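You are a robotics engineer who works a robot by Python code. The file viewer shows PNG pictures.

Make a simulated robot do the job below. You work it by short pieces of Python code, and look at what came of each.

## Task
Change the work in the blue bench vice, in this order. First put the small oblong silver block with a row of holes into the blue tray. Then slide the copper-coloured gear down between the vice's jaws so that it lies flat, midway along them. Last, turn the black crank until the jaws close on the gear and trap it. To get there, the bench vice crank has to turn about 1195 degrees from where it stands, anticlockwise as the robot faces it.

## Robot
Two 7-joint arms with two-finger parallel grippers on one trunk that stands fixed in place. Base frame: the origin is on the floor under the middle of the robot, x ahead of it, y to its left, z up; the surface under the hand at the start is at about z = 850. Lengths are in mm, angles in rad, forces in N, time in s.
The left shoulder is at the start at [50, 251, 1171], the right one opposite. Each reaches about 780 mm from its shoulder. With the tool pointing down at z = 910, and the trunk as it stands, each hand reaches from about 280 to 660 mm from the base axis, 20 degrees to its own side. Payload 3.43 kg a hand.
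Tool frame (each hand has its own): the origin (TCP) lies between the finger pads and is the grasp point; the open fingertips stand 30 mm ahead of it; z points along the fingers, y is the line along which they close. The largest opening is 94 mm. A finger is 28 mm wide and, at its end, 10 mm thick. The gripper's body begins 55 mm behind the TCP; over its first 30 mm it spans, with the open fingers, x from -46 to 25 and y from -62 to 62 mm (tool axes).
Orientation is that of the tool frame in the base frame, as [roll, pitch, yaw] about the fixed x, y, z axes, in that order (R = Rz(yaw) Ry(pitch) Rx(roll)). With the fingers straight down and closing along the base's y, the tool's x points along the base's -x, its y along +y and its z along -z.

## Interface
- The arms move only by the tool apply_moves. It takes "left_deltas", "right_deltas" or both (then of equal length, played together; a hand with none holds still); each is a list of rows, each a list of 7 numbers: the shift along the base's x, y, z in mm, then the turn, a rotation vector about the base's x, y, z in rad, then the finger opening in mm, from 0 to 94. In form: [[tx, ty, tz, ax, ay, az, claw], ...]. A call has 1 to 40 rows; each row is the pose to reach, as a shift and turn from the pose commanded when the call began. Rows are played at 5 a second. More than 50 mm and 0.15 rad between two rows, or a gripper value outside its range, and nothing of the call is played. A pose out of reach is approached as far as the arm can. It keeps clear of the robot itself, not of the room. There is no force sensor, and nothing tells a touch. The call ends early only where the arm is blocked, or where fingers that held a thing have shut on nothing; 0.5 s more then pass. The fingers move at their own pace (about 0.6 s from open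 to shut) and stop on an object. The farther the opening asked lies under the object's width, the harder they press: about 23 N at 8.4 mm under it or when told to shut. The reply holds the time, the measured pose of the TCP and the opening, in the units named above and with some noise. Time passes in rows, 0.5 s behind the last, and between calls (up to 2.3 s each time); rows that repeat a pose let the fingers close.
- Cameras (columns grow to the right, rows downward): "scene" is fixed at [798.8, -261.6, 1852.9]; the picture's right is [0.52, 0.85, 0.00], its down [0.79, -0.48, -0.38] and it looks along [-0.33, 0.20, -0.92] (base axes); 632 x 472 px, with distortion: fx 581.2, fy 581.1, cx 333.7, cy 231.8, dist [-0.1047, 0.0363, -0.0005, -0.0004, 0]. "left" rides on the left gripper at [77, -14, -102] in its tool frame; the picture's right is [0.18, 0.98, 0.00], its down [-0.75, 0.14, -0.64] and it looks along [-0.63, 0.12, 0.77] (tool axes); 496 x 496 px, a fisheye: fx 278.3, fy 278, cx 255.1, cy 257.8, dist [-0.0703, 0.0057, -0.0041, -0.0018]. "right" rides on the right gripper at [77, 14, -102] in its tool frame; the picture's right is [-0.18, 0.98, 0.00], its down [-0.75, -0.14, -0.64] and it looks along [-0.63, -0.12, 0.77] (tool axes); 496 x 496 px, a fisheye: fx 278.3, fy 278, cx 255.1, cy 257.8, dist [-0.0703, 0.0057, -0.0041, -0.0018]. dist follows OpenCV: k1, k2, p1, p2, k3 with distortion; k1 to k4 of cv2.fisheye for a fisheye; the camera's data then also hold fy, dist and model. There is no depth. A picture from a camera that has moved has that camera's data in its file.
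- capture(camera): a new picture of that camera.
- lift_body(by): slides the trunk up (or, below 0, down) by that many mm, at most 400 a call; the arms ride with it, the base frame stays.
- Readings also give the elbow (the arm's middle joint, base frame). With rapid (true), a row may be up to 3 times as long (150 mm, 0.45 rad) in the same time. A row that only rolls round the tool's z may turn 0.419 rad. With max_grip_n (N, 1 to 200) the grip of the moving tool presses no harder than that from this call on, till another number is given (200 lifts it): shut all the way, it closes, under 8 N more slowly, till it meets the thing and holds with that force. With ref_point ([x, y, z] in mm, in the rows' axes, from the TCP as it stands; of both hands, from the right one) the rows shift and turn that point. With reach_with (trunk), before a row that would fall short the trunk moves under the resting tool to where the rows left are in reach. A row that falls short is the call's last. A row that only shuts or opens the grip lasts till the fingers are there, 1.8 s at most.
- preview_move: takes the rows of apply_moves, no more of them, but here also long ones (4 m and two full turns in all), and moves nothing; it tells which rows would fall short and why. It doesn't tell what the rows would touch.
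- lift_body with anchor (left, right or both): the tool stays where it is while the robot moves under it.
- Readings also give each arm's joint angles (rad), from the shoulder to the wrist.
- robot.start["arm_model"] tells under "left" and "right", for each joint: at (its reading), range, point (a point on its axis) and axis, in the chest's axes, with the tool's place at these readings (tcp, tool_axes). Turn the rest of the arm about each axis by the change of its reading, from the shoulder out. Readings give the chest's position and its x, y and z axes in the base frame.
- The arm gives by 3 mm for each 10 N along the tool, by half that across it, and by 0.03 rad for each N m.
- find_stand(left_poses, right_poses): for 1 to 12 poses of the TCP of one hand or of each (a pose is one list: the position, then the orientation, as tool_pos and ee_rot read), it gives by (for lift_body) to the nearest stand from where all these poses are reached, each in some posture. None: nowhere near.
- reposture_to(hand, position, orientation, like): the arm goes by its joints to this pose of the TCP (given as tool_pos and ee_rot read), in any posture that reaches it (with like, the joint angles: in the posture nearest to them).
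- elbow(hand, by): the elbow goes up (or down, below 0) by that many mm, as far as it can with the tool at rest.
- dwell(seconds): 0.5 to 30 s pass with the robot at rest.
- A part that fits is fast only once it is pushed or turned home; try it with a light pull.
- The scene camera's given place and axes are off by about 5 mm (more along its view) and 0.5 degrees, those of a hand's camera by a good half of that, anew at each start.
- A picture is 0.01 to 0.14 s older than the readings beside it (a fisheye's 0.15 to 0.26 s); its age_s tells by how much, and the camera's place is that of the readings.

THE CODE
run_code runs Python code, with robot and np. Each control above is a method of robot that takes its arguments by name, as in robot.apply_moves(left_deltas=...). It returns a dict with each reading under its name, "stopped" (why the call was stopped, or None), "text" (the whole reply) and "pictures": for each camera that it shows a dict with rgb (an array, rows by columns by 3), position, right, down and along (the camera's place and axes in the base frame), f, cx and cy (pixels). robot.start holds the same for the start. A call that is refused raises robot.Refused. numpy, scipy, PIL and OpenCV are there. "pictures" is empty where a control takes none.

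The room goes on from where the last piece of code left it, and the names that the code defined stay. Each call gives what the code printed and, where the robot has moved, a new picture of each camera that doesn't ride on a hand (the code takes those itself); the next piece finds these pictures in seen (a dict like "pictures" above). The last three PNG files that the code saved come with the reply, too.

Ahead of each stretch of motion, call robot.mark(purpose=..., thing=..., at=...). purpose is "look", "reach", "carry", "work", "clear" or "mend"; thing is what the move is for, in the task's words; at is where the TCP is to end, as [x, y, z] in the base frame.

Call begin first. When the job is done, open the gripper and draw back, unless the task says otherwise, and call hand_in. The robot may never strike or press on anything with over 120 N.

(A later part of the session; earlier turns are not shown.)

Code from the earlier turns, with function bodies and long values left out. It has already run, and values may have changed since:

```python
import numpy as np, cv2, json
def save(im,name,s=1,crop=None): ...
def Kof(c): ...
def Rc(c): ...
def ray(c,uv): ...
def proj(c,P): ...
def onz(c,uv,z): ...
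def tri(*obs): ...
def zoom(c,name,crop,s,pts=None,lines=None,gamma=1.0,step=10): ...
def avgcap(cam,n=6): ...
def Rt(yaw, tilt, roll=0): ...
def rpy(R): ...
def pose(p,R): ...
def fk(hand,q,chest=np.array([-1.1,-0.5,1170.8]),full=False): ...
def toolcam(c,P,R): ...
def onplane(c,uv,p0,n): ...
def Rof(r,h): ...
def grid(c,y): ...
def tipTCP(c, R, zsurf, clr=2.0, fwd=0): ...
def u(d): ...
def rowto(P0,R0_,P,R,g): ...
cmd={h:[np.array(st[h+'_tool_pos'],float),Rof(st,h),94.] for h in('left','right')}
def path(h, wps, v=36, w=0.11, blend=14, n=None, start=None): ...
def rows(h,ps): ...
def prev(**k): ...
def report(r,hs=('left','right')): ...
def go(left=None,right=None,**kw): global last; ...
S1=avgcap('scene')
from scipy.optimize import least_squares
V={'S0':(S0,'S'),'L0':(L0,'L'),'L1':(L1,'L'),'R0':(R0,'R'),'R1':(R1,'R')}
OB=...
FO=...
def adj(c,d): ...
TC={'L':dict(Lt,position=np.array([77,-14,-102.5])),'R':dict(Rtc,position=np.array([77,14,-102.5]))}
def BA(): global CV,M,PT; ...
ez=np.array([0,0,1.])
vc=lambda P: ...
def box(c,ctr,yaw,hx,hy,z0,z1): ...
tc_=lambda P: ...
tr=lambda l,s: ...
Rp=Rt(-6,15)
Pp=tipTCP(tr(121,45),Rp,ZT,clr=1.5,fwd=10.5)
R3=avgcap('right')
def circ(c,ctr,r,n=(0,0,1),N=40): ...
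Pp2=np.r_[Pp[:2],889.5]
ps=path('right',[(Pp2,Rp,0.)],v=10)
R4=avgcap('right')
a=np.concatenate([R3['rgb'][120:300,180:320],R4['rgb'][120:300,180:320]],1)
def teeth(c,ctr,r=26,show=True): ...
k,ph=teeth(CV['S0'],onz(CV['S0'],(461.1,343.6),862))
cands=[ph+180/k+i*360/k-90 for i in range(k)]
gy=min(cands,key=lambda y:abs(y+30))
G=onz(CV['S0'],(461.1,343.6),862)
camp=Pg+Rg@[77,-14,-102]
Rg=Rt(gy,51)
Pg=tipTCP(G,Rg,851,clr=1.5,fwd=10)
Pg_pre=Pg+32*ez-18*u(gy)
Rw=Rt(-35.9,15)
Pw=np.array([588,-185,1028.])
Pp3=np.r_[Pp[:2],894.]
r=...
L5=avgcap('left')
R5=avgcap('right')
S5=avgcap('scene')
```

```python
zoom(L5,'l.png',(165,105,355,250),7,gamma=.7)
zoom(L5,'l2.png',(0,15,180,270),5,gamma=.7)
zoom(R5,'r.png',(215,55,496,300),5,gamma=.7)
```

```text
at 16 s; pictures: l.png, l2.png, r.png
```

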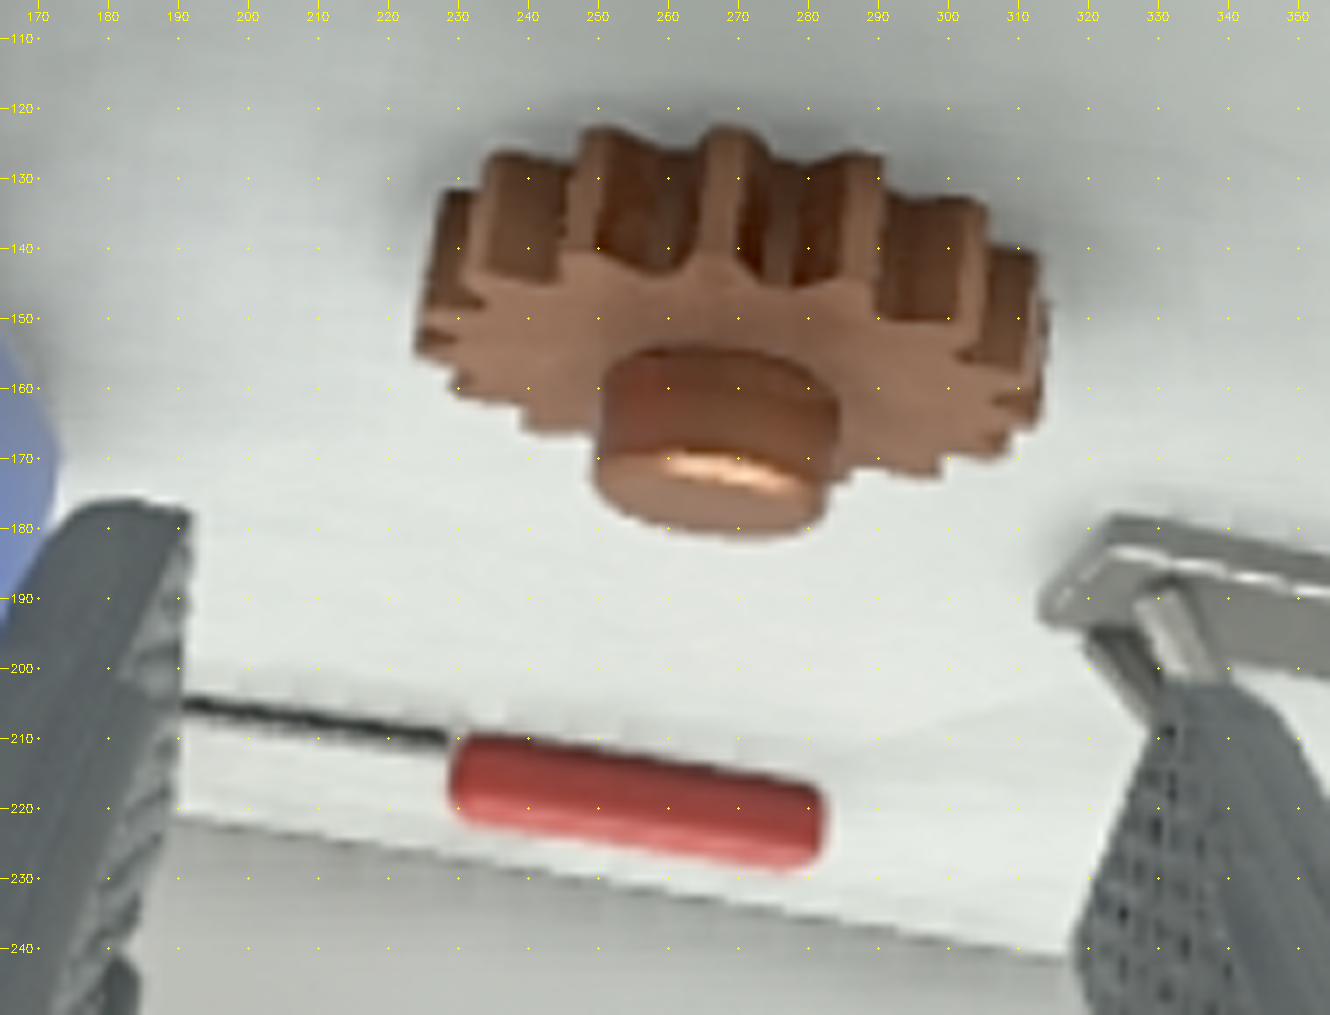

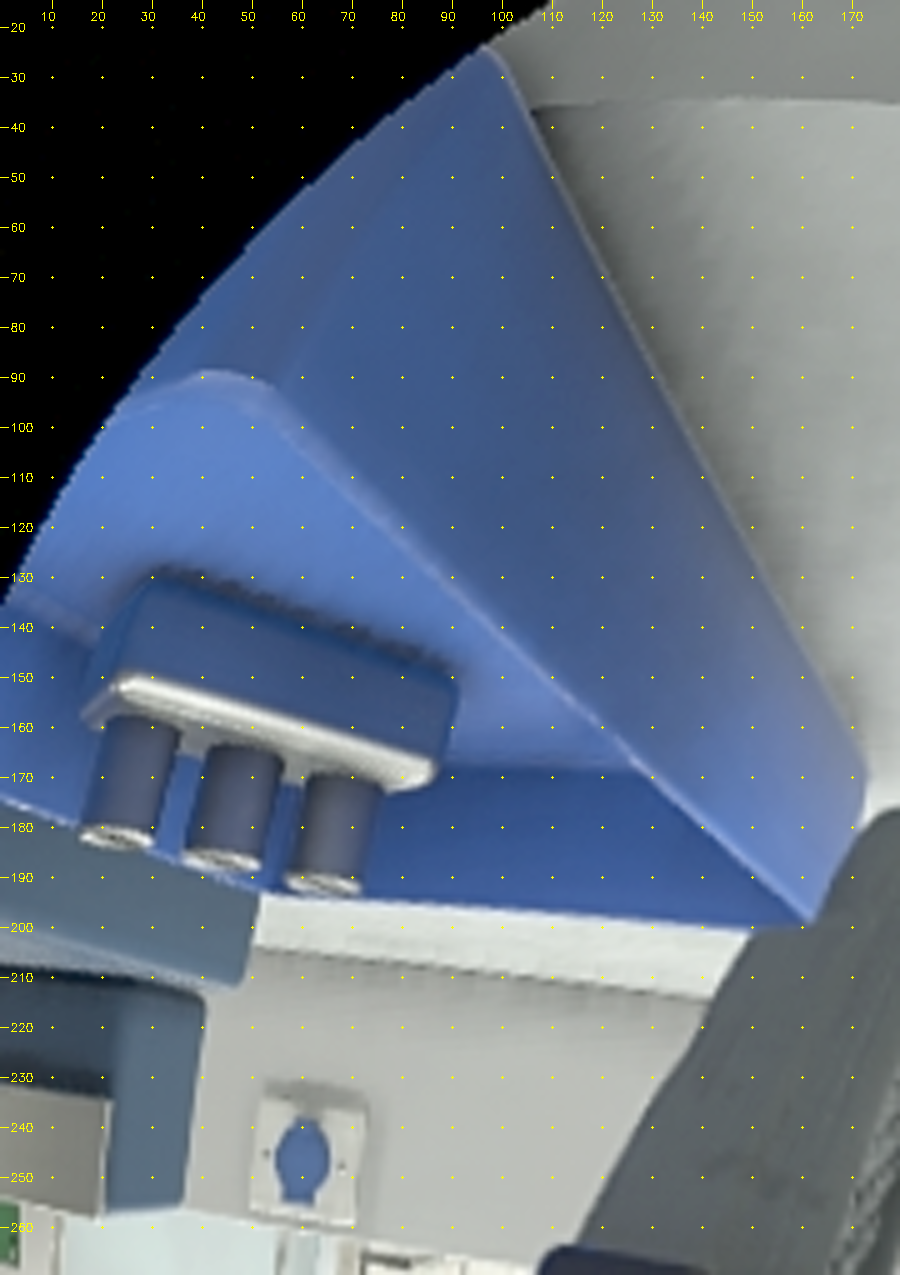

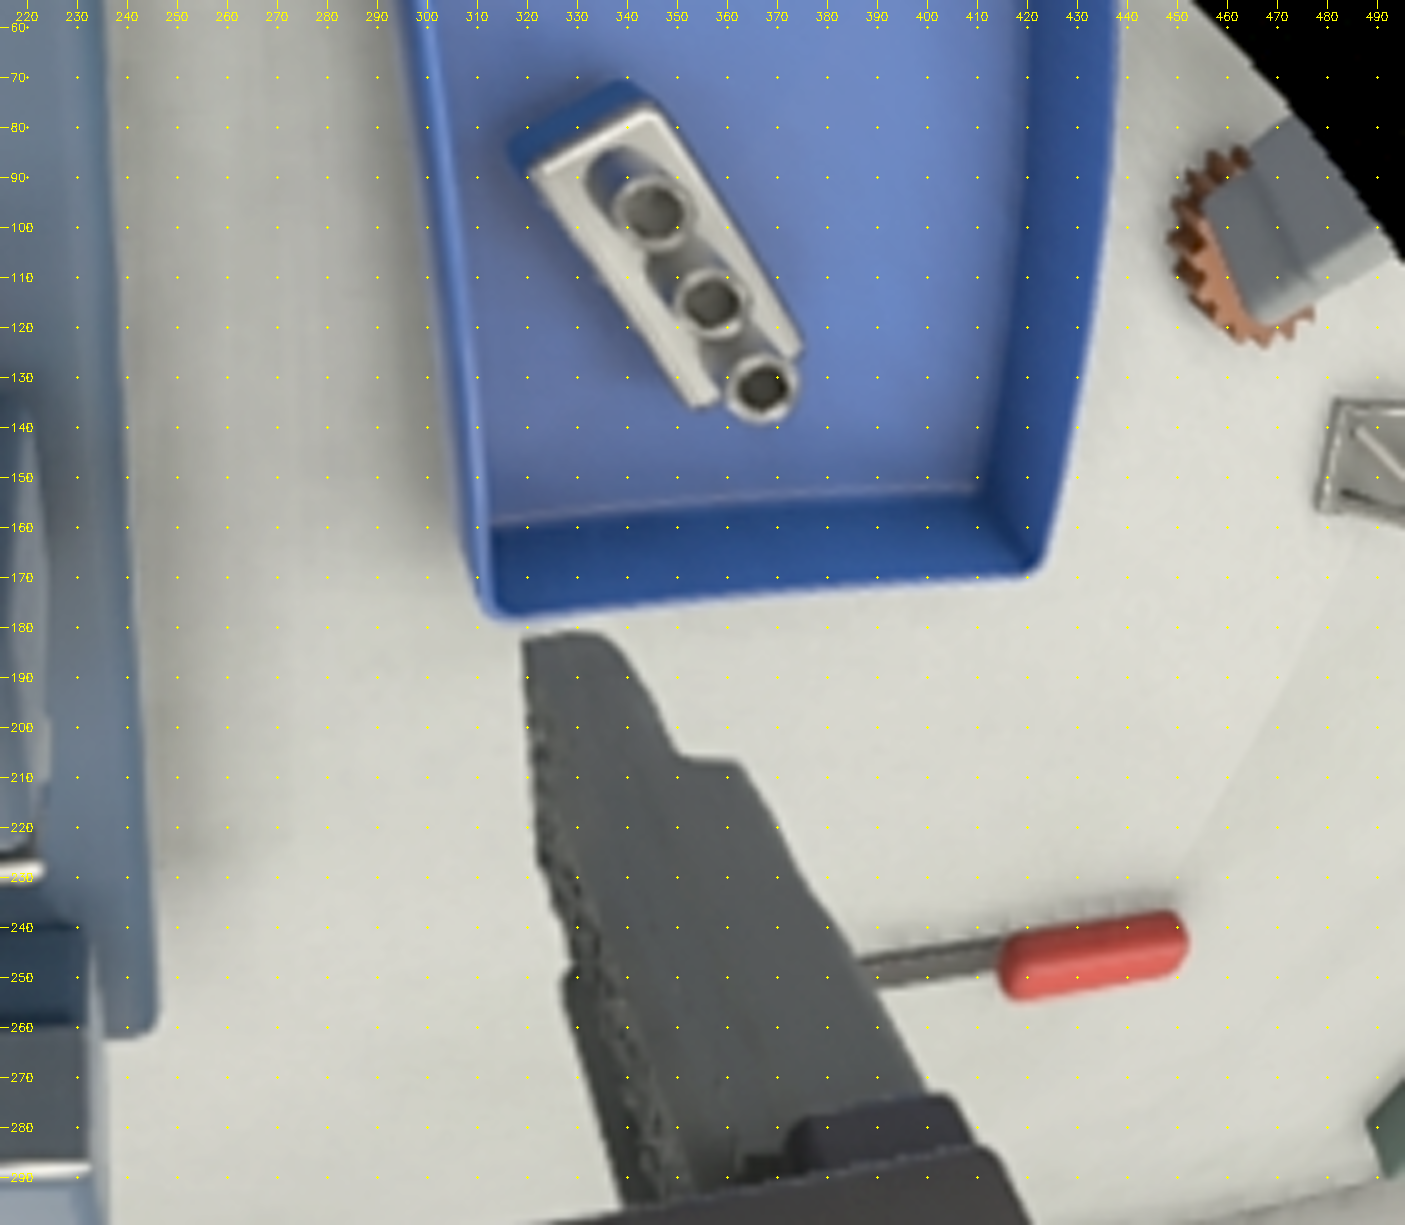

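```python
x=robot.capture(camera='left'); print(x['text']); print([k for k in x])
V['L5']=(L5,'L');V['R5']=(R5,'R')
OB['ghub']['L5']=(266,175.3); OB['gtop']=dict(S0=(461.1,343.6),R3=(435.6,228.6),L5=(267.7,160.5))
OB['t1']=dict(S0=(358.7,329.3),R5=(345.5,97),L5=(23,182.2))
OB['t2']=dict(S0=(364.4,340.8),R5=(356.7,115),L5=(44,186.7))
OB['t3']=dict(S0=(370.2,352.3),R5=(367,132.2),L5=(64.3,191.5))
OB['mj_l']['R5']=(223,228.7); OB['fj_l']['R5']=(232.5,288.3); OB['fj_l']['L5']=(20.3,257.5); OB['mj_r']['R5']=(80,240)
OB['tray_fr']['R5']=(310.3,179); OB['tray_fl']['R5']=(423,169.7); OB['tray_fl']['L5']=(162,200); OB['tray_nl']['L5']=(44,87.5)
FO+=[('L',75,1,-1,(191.7,177.7)),('L',75,1,1,(331.3,202)),('L',75,-1,1,(318,240)),('R',71.4,1,1,(319,182.3))]
def BA(svp=.7,svr=.002,show=None):
    global M,CV,PT
    names=list(OB); vs=list(V)
    X0=np.array([tri(*[(V[v][0],uv) for v,uv in OB[n].items()])[0] for n in names])
    sg={'S':np.r_[3,3,5,[.006]*3],'L':np.r_[2,2,3,[.004]*3],'R':np.r_[2,2,3,[.004]*3]}; sv=np.r_[[svp]*3,[svr]*3]
    LV=[[names.index(n) for n in g] for g in(['mj_r','mj_l','fj_r','fj_l'],['tray_nl','tray_nr','tray_fl','tray_fr'],['t1','t2','t3'],['h1','h2','h3'])]
    def un(x):
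        m={k:x[6*i:6*i+6]*sg[k] for i,k in enumerate('SLR')}
        cv={v:adj(V[v][0],m[V[v][1]]+(0 if V[v][1]=='S' else x[21+6*i:27+6*i]*sv)) for i,v in enumerate(vs)}
        return m,x[18:21],cv,X0+x[21+6*len(vs):].reshape(-1,3)
    def res(x):
        m,fg,cv,X=un(x); r=[x[:21+6*len(vs)]]
        for v in vs:
            idx=[i for i,n in enumerate(names) if v in OB[n]]
            if idx: r.append(((proj(cv[v],X[idx])-np.array([OB[names[i]][v] for i in idx]))/.6).ravel())
        tc={k:adj(TC[k],m[k]) for k in 'LR'}
        for k,g,sx,sy,uv in FO: r.append((proj(tc[k],[sx*(14+fg[0]),sy*(g/2+fg[1]),30+fg[2]])[0]-uv)/1.)
        for g in LV: r.append((X[g,2]-X[g,2].mean())/.4)
        r.append([(X[LV[3],2].mean()-X[LV[2],2].mean()-45.1)/.5])
        return np.concatenate(r)
    s=least_squares(res,np.zeros(21+6*len(vs)+X0.size),loss='soft_l1',f_scale=2)
    M,fg,CV,X=un(s.x); PT=dict(zip(names,X))
    print('rms',np.sqrt(np.mean(s.fun**2)).round(2),'max',np.abs(s.fun).max().round(1),'finger',fg.round(1))
    for k in M: print(k,M[k][:3].round(1),np.degrees(M[k][3:]).round(2))
    for i,v in enumerate(vs): print(v,s.x[21+6*i:27+6*i].round(1))
    for n in (show or names): print(n,PT[n].round(1))
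BA()
g=PT['gtop'];c=CV['L5']
zoom(L5,'l.png',(165,105,355,250),7,gamma=.7,lines=[circ(c,g,27.5),circ(c,g-10*ez,27.5),circ(c,g,10.5),circ(c,g+10*ez,10.5)])
def fingers(c,P,R,g):
    ls=[]
    for s in(1,-1):
        for y in(g/2,g/2+10): ls.append(proj(c,[P+R@[x,s*y,z] for x,z in[(14,-30),(14,30),(-14,30),(-14,-30)]]))
    return ls
zoom(S5,'s.png',(415,270,525,380),9,gamma=.8,lines=fingers(CV['S0'],np.array(last['left_tool_pos']),Rof(last,'left'),75))
zoom(R5,'r.png',(430,60,496,140),10,gamma=.8,lines=fingers(CV['R5'],np.array(last['left_tool_pos']),Rof(last,'left'),75))
```

```text
taken
['stopped', 'text', 'taken', 'pictures']
rms 0.8 max 4.7 finger [-0.5  1.7  0.1]
S [-1.1  0.1 -3. ] [ 0.07  0.03 -0.13]
L [-2.8  1.8 -0.8] [0.02 0.17 0.07]
R [ 1.2 -1.9  1.9] [-0.22 -0.11 -0.12]
S0 [-0. -0.  0. -0.  0.  0.]
L0 [ 0.8 -0.1  0.2  0.2  1.3  0.1]
L1 [-0.   0.   0.2  0.2  0.5  0.3]
R0 [-0.1 -1.1 -0.2  0.5  0.2 -0.2]
R1 [ 0.5  1.2  0.6 -0.3 -0.5 -0.7]
R3 [-0.4  1.5 -1.7 -1.4  0.7 -0.7]
R2 [-0.3 -0.8  0.3  0.  -0.3  0.7]
L5 [-0.5 -0.  -0.5 -0.2 -0.9 -0.3]
R5 [ 0.8 -0.3  1.2  0.2 -0.1  0.3]
mj_r [ 519.2 -327.2  968.7]
mj_l [ 609.9 -235.3  968.5]
fj_r [ 584.3 -390.2  968.8]
fj_l [ 674.2 -299.6  968.6]
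h1 [ 541.1 -337.7  936.1]
h2 [ 561.8 -345.4  936.1]
h3 [ 582.6 -353.3  936.1]
hend [ 355.4 -139.5  926. ]
hroot [ 390.2 -175.   925.5]
hub [ 420.5 -137.   926.9]
nut_nr [ 454.3 -212.1  948. ]
nut_fr [ 468.9 -227.7  949.8]
tray_nl [607.3  33.7 883.4]
tray_nr [528.1 -77.6 883.4]
tray_fr [ 689.3 -191.3  883. ]
tray_fl [766.9 -82.  883.3]
ghub [741.8  32.4 872.3]
gtop [741.9  32.  862.4]
tray_nl_in [606.7  28.  858.2]
t1 [ 631.7 -109.   890.8]
t2 [ 653.4 -111.5  890.7]
t3 [ 675.2 -113.7  890.7]
at 16 s; pictures: l.png, s.png, r.png
```

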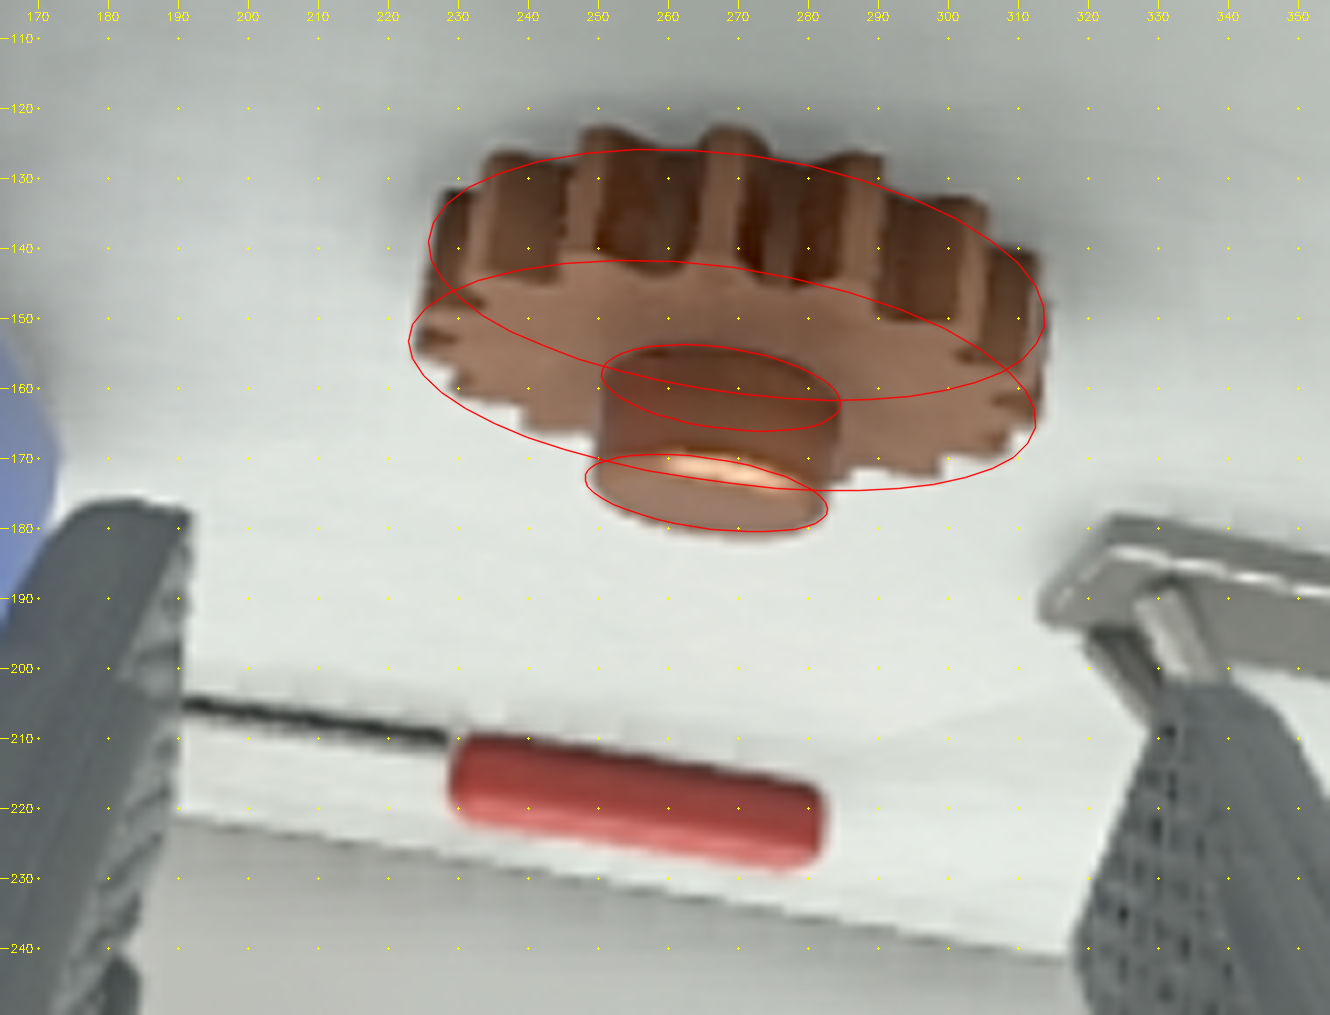

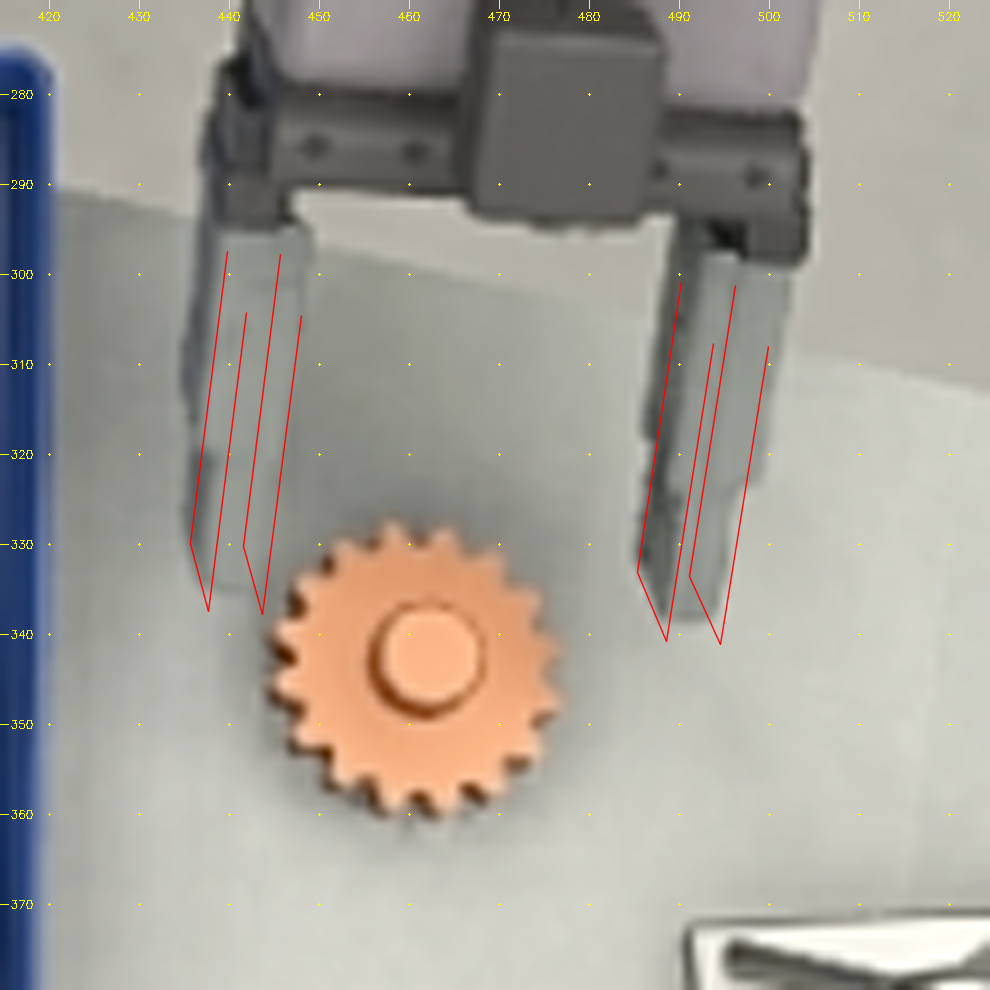

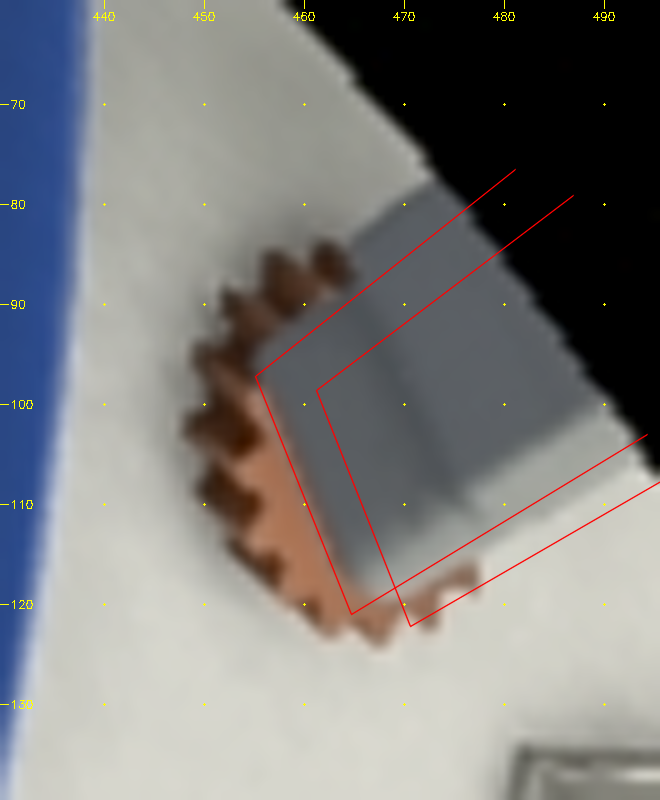

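```python
G=np.array([742,32,850.3])
Pg=tipTCP(G,Rg,850.3,clr=0.8,fwd=11)
print(Pg,np.linalg.norm(Pg-190*Rg[:,2]-[50,251,1051]))
robot.mark(purpose='reach',thing='copper-coloured gear',at=[float(x) for x in Pg])
r=go(left=path('left',[(Pg,Rg,74.)],v=14))
L6=avgcap('left');R6=avgcap('right');S6=avgcap('scene')
save(L6['rgb'],'l.png',2)
zoom(S6,'s.png',(415,270,525,380),9,gamma=.8,lines=fingers(CV['S0'],np.array(last['left_tool_pos']),Rof(last,'left'),75))
zoom(R6,'r.png',(430,60,496,140),10,gamma=.8)
```

```text
[732.02021008  39.21441055 880.85965519] 578.3565961842193
t 17.2 stopped None chest [-0.3, -0.1, 1051.3]
left [732.0, 39.0, 880.6] err [-0.  -0.2 -0.3] [-0.001 -0.004  0.001] grip 75.0 q [1.461, 0.019, -1.489, 0.483, 1.663, -0.634, -0.276] elbow [350.4, 235.5, 1017.0]
at 17 s; pictures: scene, l.png, s.png, r.png
```

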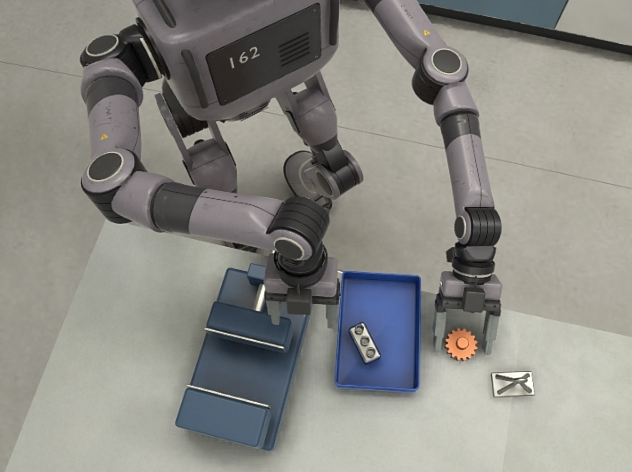

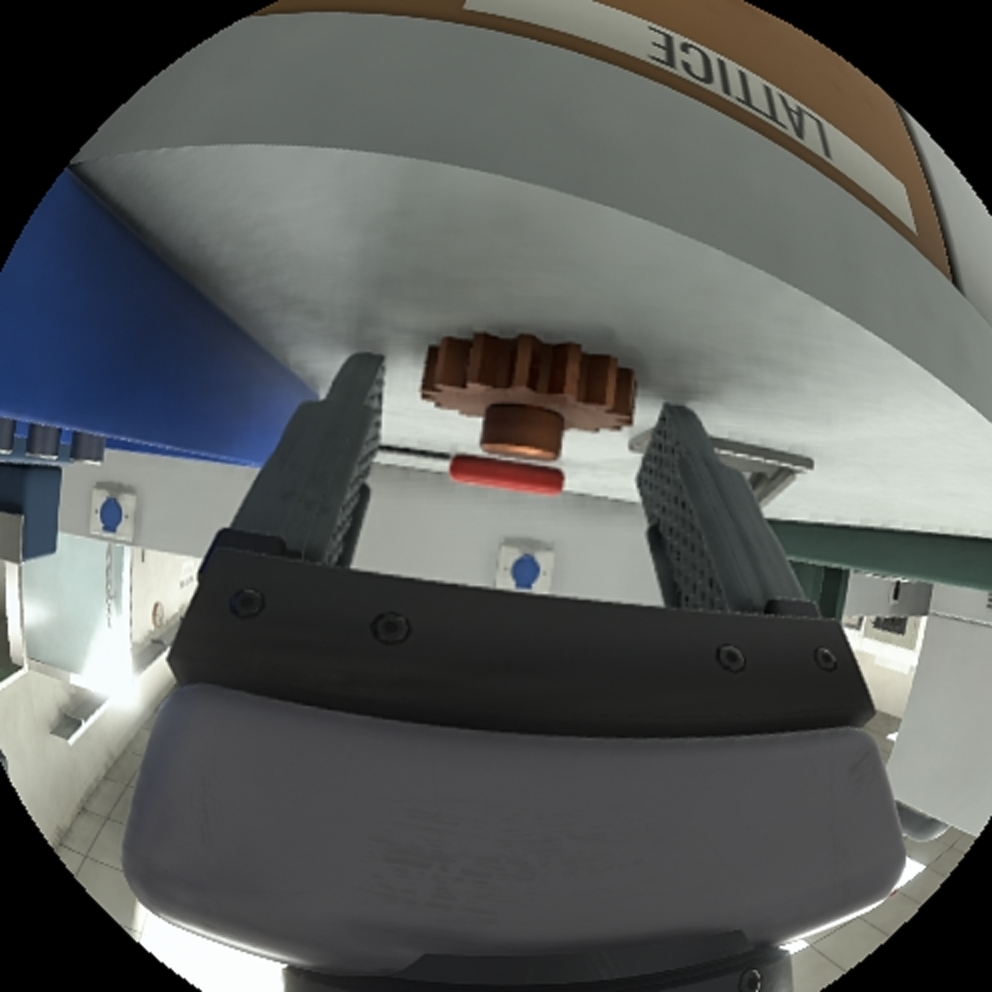

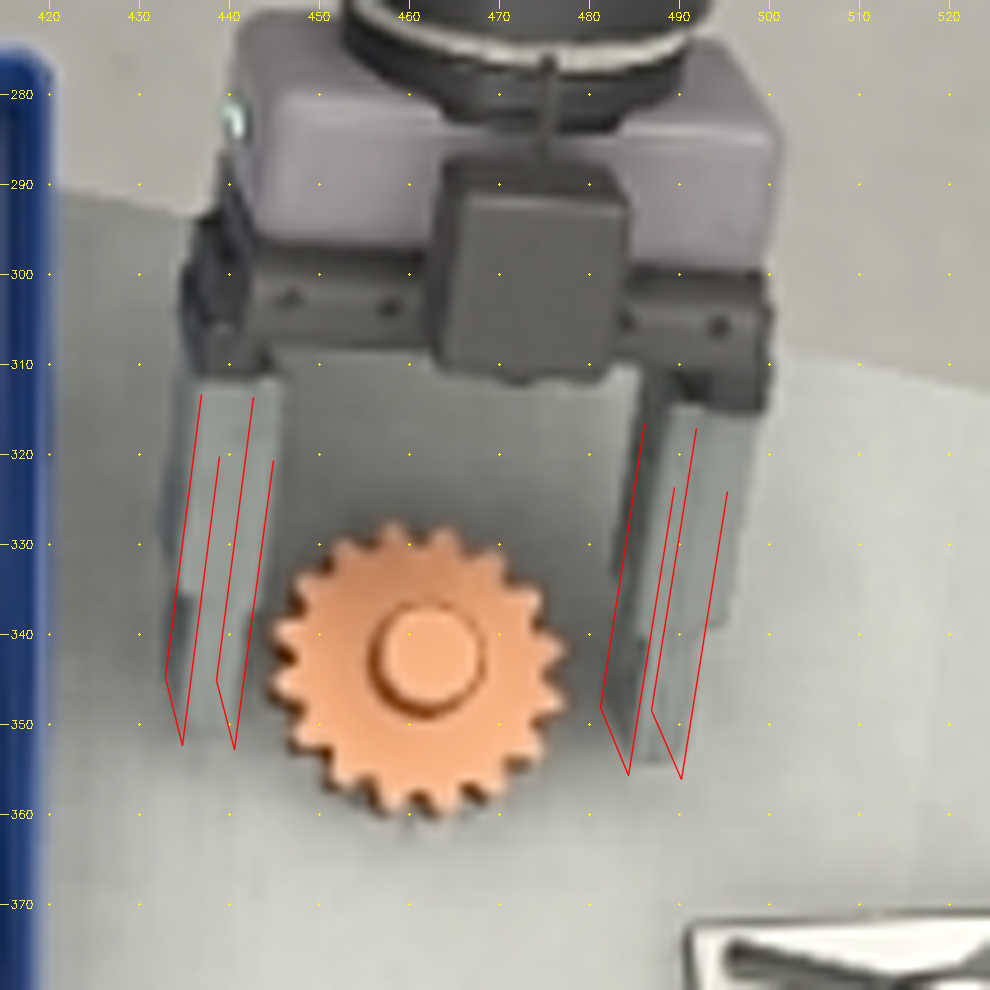

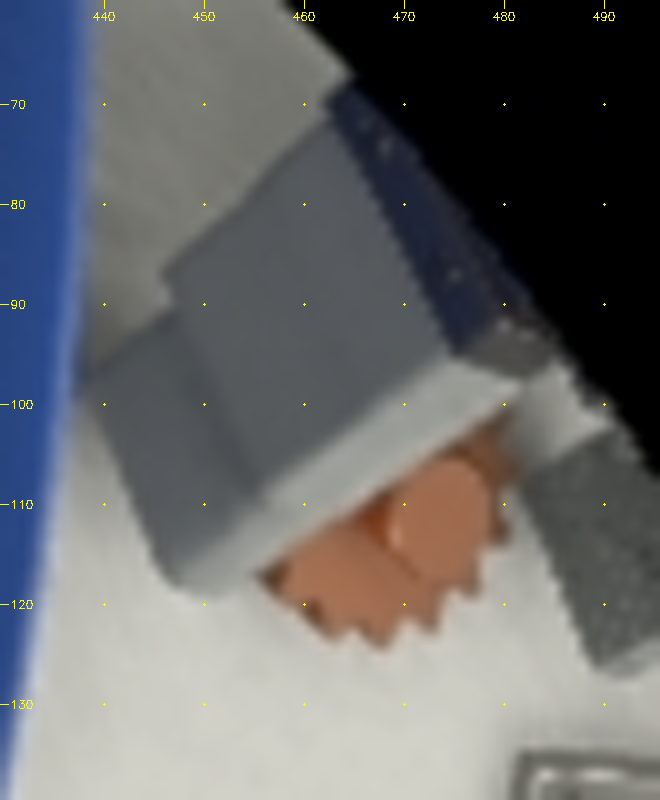

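```python
Pg2=Pg-2*ez
r=go(left=[(Pg2,Rg,74.),(Pg2,Rg,0.)])
L7=avgcap('left');S7=avgcap('scene')
zoom(L7,'l.png',(165,135,355,280),7,gamma=.7)
zoom(S7,'s.png',(415,270,525,380),9,gamma=.8)
zoom(S1,'s2.png',(150,230,230,300),10,gamma=.6,pts=proj(CV['S0'],CV['R1']['position']))
```

```text
t 18.4 stopped None chest [-0.4, -0.1, 1051.3]
left [731.5, 39.9, 880.0] err [-0.5  0.7  1.1] [-0.001 -0.002 -0.001] grip 53.2 q [1.459, 0.023, -1.491, 0.49, 1.658, -0.632, -0.269] elbow [347.2, 240.7, 1019.6]
at 18 s; pictures: scene, l.png, s.png, s2.png
```

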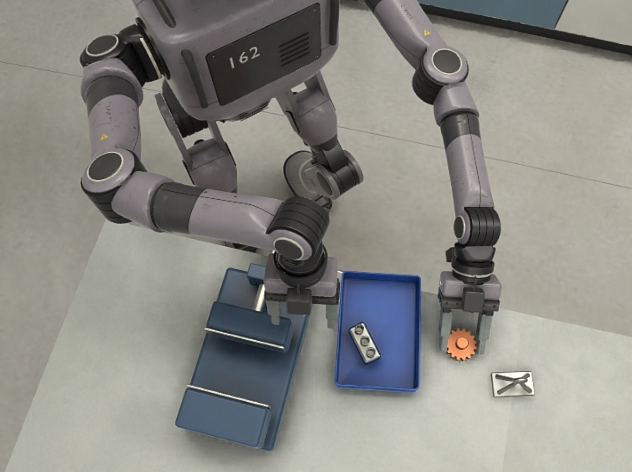

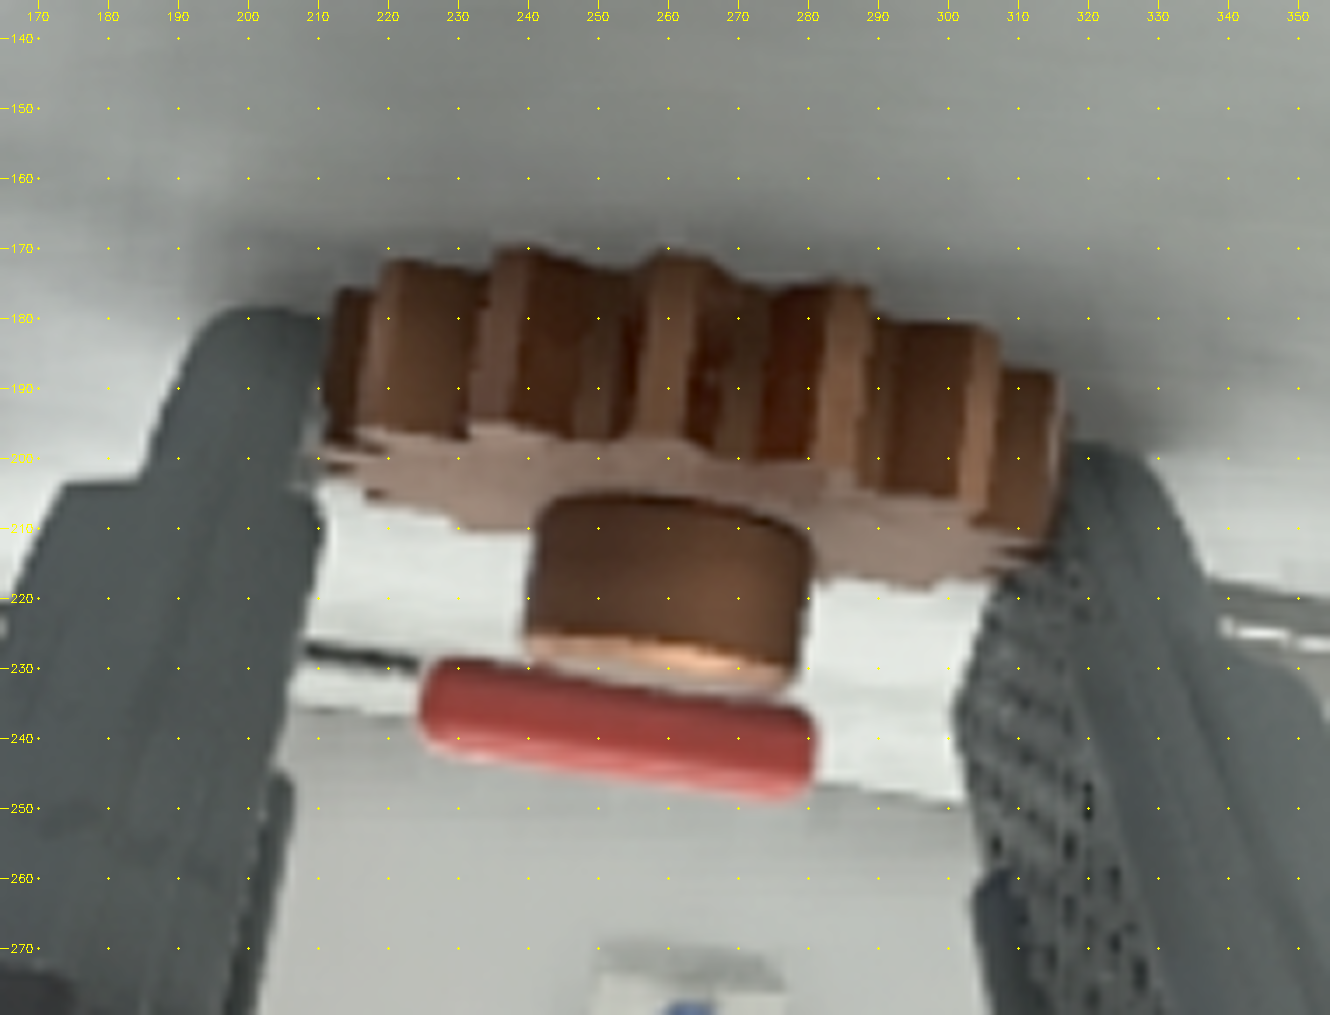

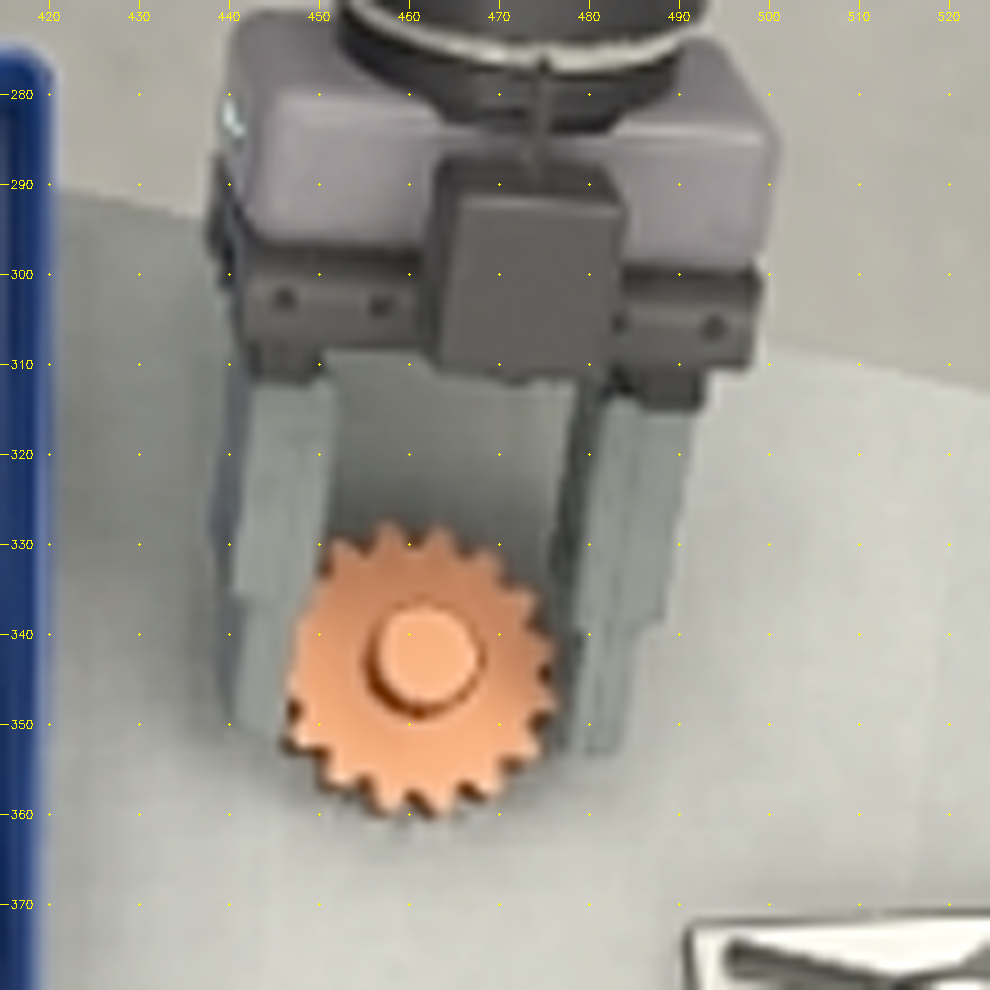

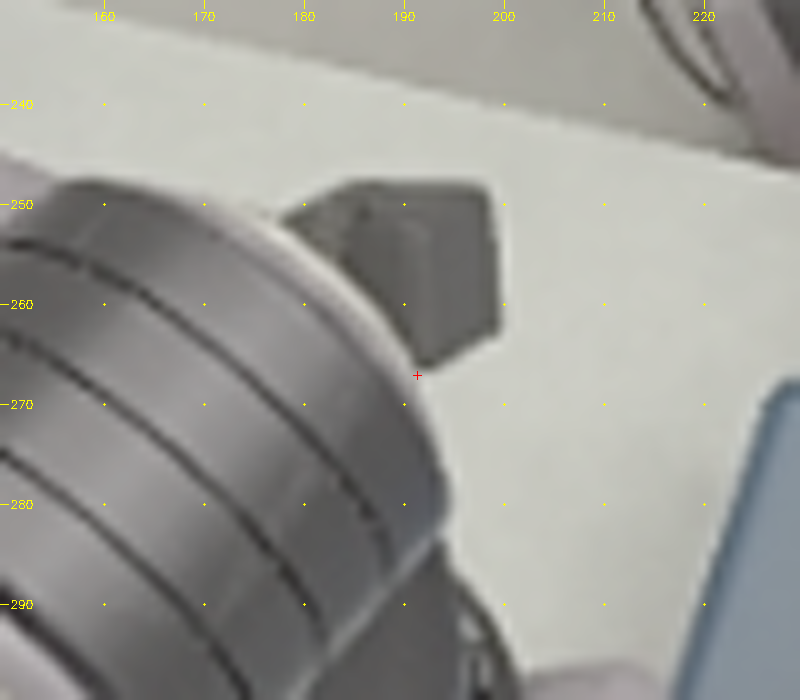

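```python
G2=tr(51,76)
Ps=np.r_[(Pg2+G2-G)[:2],887.0]
ps=path('left',[(Pg2+[-6,2,58],Rg,0.),(Ps+[0,0,48],Rg,0.),(Ps+[0,0,6],Rg,0.)],v=24,blend=12)+[(Ps+[0,0,2.5],Rg,0.),(Ps,Rg,0.)]
for p_ in ps: print(tc_(p_[0]-Pg+G),end=' ')
prev(left=ps)
robot.mark(purpose='carry',thing='copper-coloured gear',at=[float(x) for x in Ps])
r=go(left=ps)
L8=avgcap('left');S8=avgcap('scene');R8=avgcap('right')
save(L8['rgb'],'l.png',2);save(R8['rgb'],'r.png',2)
zoom(S8,'s.png',(315,220,445,400),6,gamma=.8)
```

```text
[112.7 213.8 855.6] [110.9 213.3 873.2] [108.2 211.4 894.7] [102.4 199.8 905.2] [ 93.9 179.5 905.8] [ 85.1 158.3 905.6] [ 76.3 137.1 905.3] [ 67.5 115.9 905. ] [ 58.8  94.9 904.5] [ 52.4  79.3 898.2] [ 51.   76.1 880.4] [ 51.   76.  867.4] [ 51.   76.  862.4] [ 51.   76.  858.9] [ 51.   76.  856.4] every row is in reach
t 21.7 stopped None chest [-0.1, 0.0, 1050.8]
left [601.7, -38.3, 886.0] err [ 0.2 -0.5 -1. ] [-0.    -0.001 -0.   ] grip 53.2 q [1.628, 0.216, -1.805, 1.368, 1.002, -0.656, 0.899] elbow [346.8, 298.6, 1061.0]
at 22 s; pictures: scene, l.png, r.png, s.png
```

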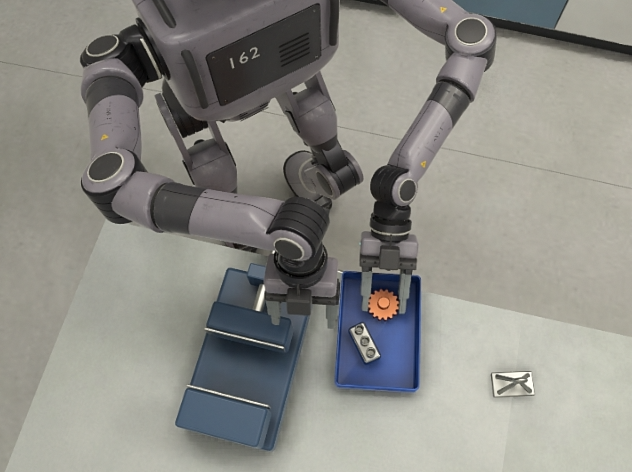

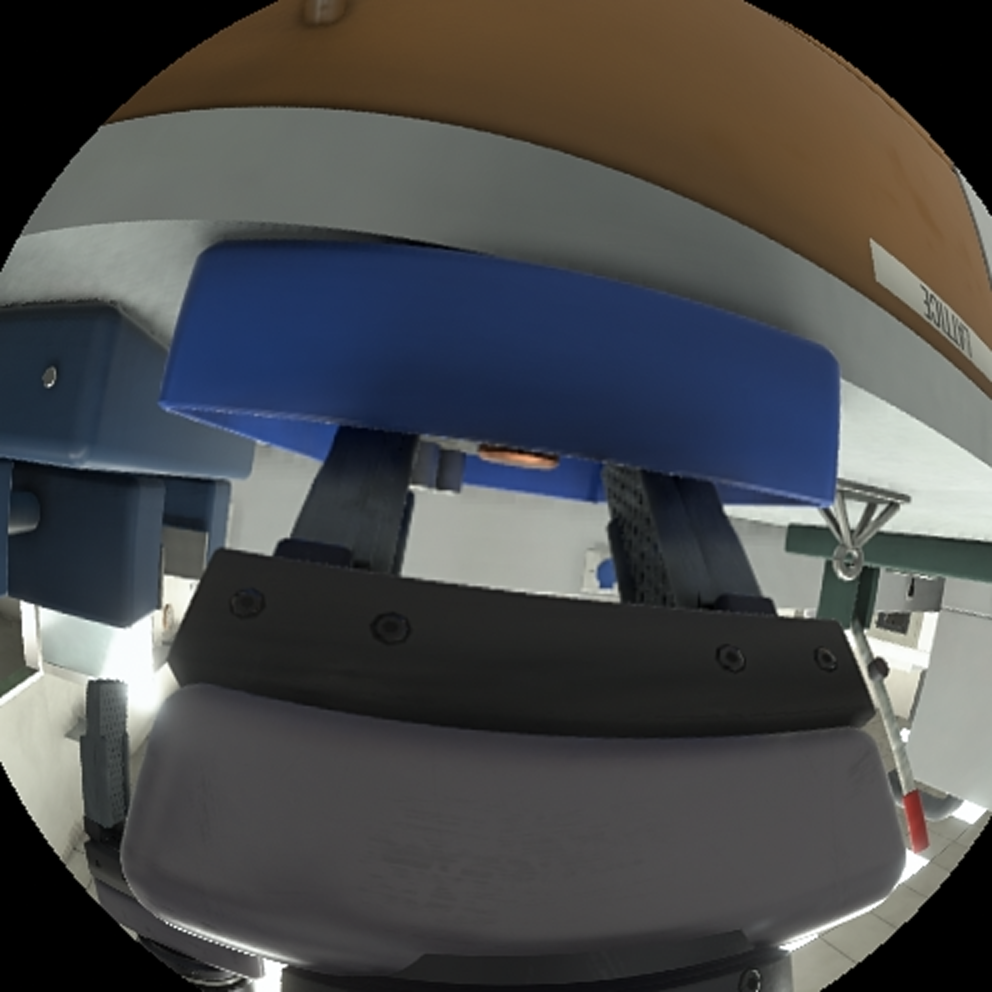

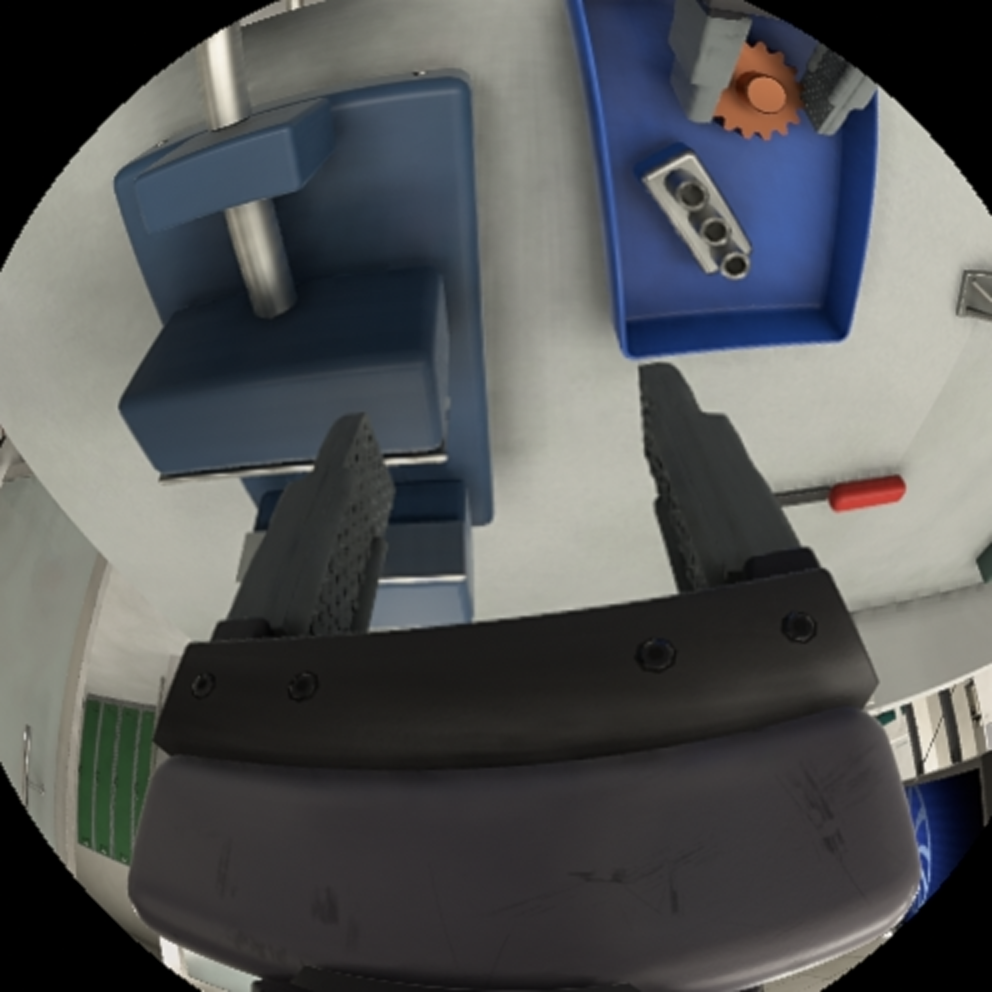

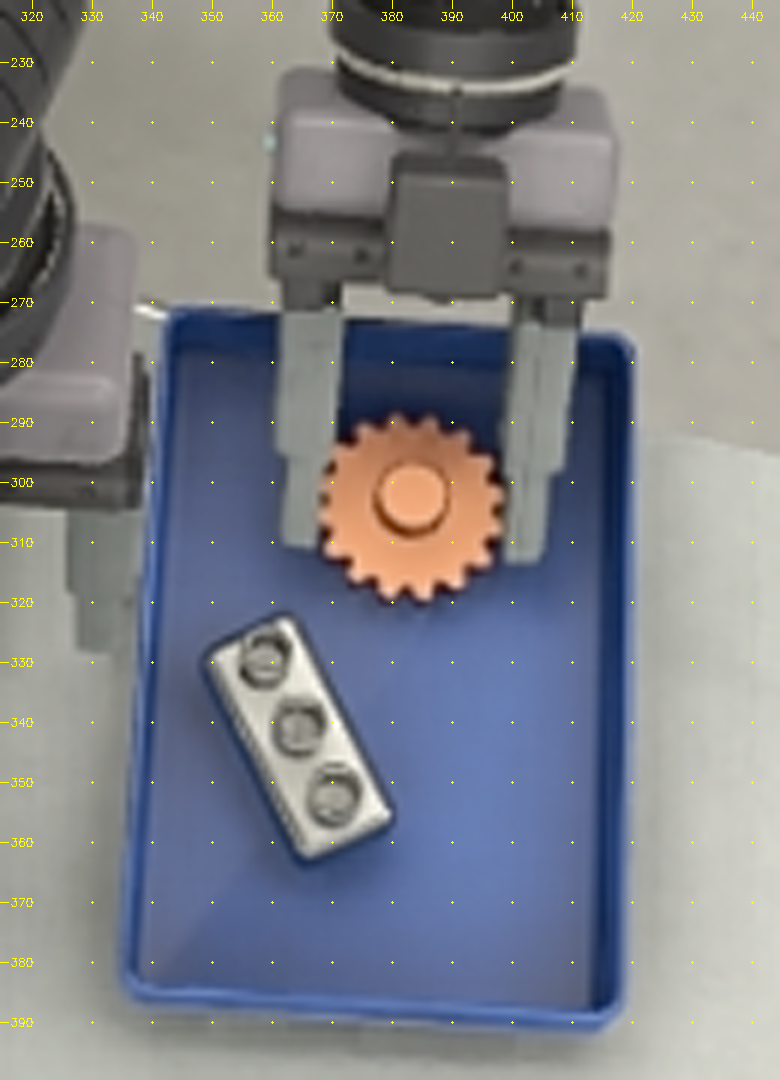

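```python
vb=(PT['mj_l']-PT['mj_r'])+(PT['fj_l']-PT['fj_r']); ang=np.degrees(np.arctan2(vb[1],vb[0]))
FJ=(PT['fj_l']+PT['fj_r'])/2; d=FJ-PT['hub']; ang2=np.degrees(np.arctan2(d[1],d[0]))+90; print(ang,ang2)
ang=(ang+2*ang2)/3; vb=u(ang);va=u(ang-90);vy=ang-90
for k in('mj_r','mj_l','hub','hroot','hend'): print(k,vc(PT[k]))
Sl=dict(CV['S0']);Sl['position']=Sl['position']-[0,0,120]
print('chest label',tri((Sl,(233,9)),(CV['S0'],(245,57))))
Rk=Rt(vy,65)
C0=FJ+va*(-289-27); C0[2]=926.5; RAD=48.
def hpos(th,pitch=0): return C0+RAD*(-np.cos(np.radians(th))*vb+np.sin(np.radians(th))*ez)+va*pitch*th/360
def kTCP(th,pitch=0): return hpos(th,pitch)-15.5*Rk[:,2]
Plw=np.array([412,12,962.])
Ps2=Ps-2*ez
pl=path('left',[(Ps2+45*ez-28*u(gy),Rg,66.),(Plw,Rk,44.)],v=32,start=(Ps2,Rg,66.))
prev(left=pl+[(kTCP(0)+45*ez-25*va,Rk,44.)]+[(kTCP(t,10),Rk,0.) for t in list(range(0,361,30))+list(range(720,1081,45))])
Rr=Rt(gy,15); Pr=tipTCP(G2,Rr,855.5,clr=1,fwd=1)
pr=path('right',[(Pr+[-6,-12,85],Rr,72.),(Pr+38*ez,Rr,72.)],v=28,blend=20)
nl=4
pr=[tuple(cmd['right'])]*nl+pr
pl=pl+[pl[-1]]*(len(pr)-len(pl))
def cloud(h,P,R,g):
    s=14 if h=='right' else -14
    bx=[((-16,16),(-g/2-19,g/2+19),(-55,30)),((-46,25),(-62,62),(-105,-55)),((-45,45),(-45,45),(-235,-105)),((25,105),(s-16,s+16),(-135,-92))]
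    X=np.concatenate([np.array(np.meshgrid(*[np.linspace(a,b,7) for a,b in B_])).reshape(3,-1).T for B_ in bx])
    return P+X@R.T
from scipy.spatial import cKDTree
print([round(cKDTree(cloud('left',*a)).query(cloud('right',*b))[0].min()) for a,b in zip(pl,pr)])
prev(left=pl,right=pr)
```

```text
45.31701883317476 45.11864349932591
mj_r [-90.5 -65.  968.7]
mj_l [-91.   64.1 968.5]
hub [-2.946e+02  3.000e-01  9.269e+02]
hroot [-289.4  -48.   925.5]
hend [-339.   -47.3  926. ]
chest label (array([ 132.4,  -43. , 1024.2]), [1.7, 1.7])
every row is in reach
[92, 86, 78, 88, 94, 97, 99, 100, 90, 75, 59, 50, 48]
every row is in reach
at 22 s; pictures: scene
```

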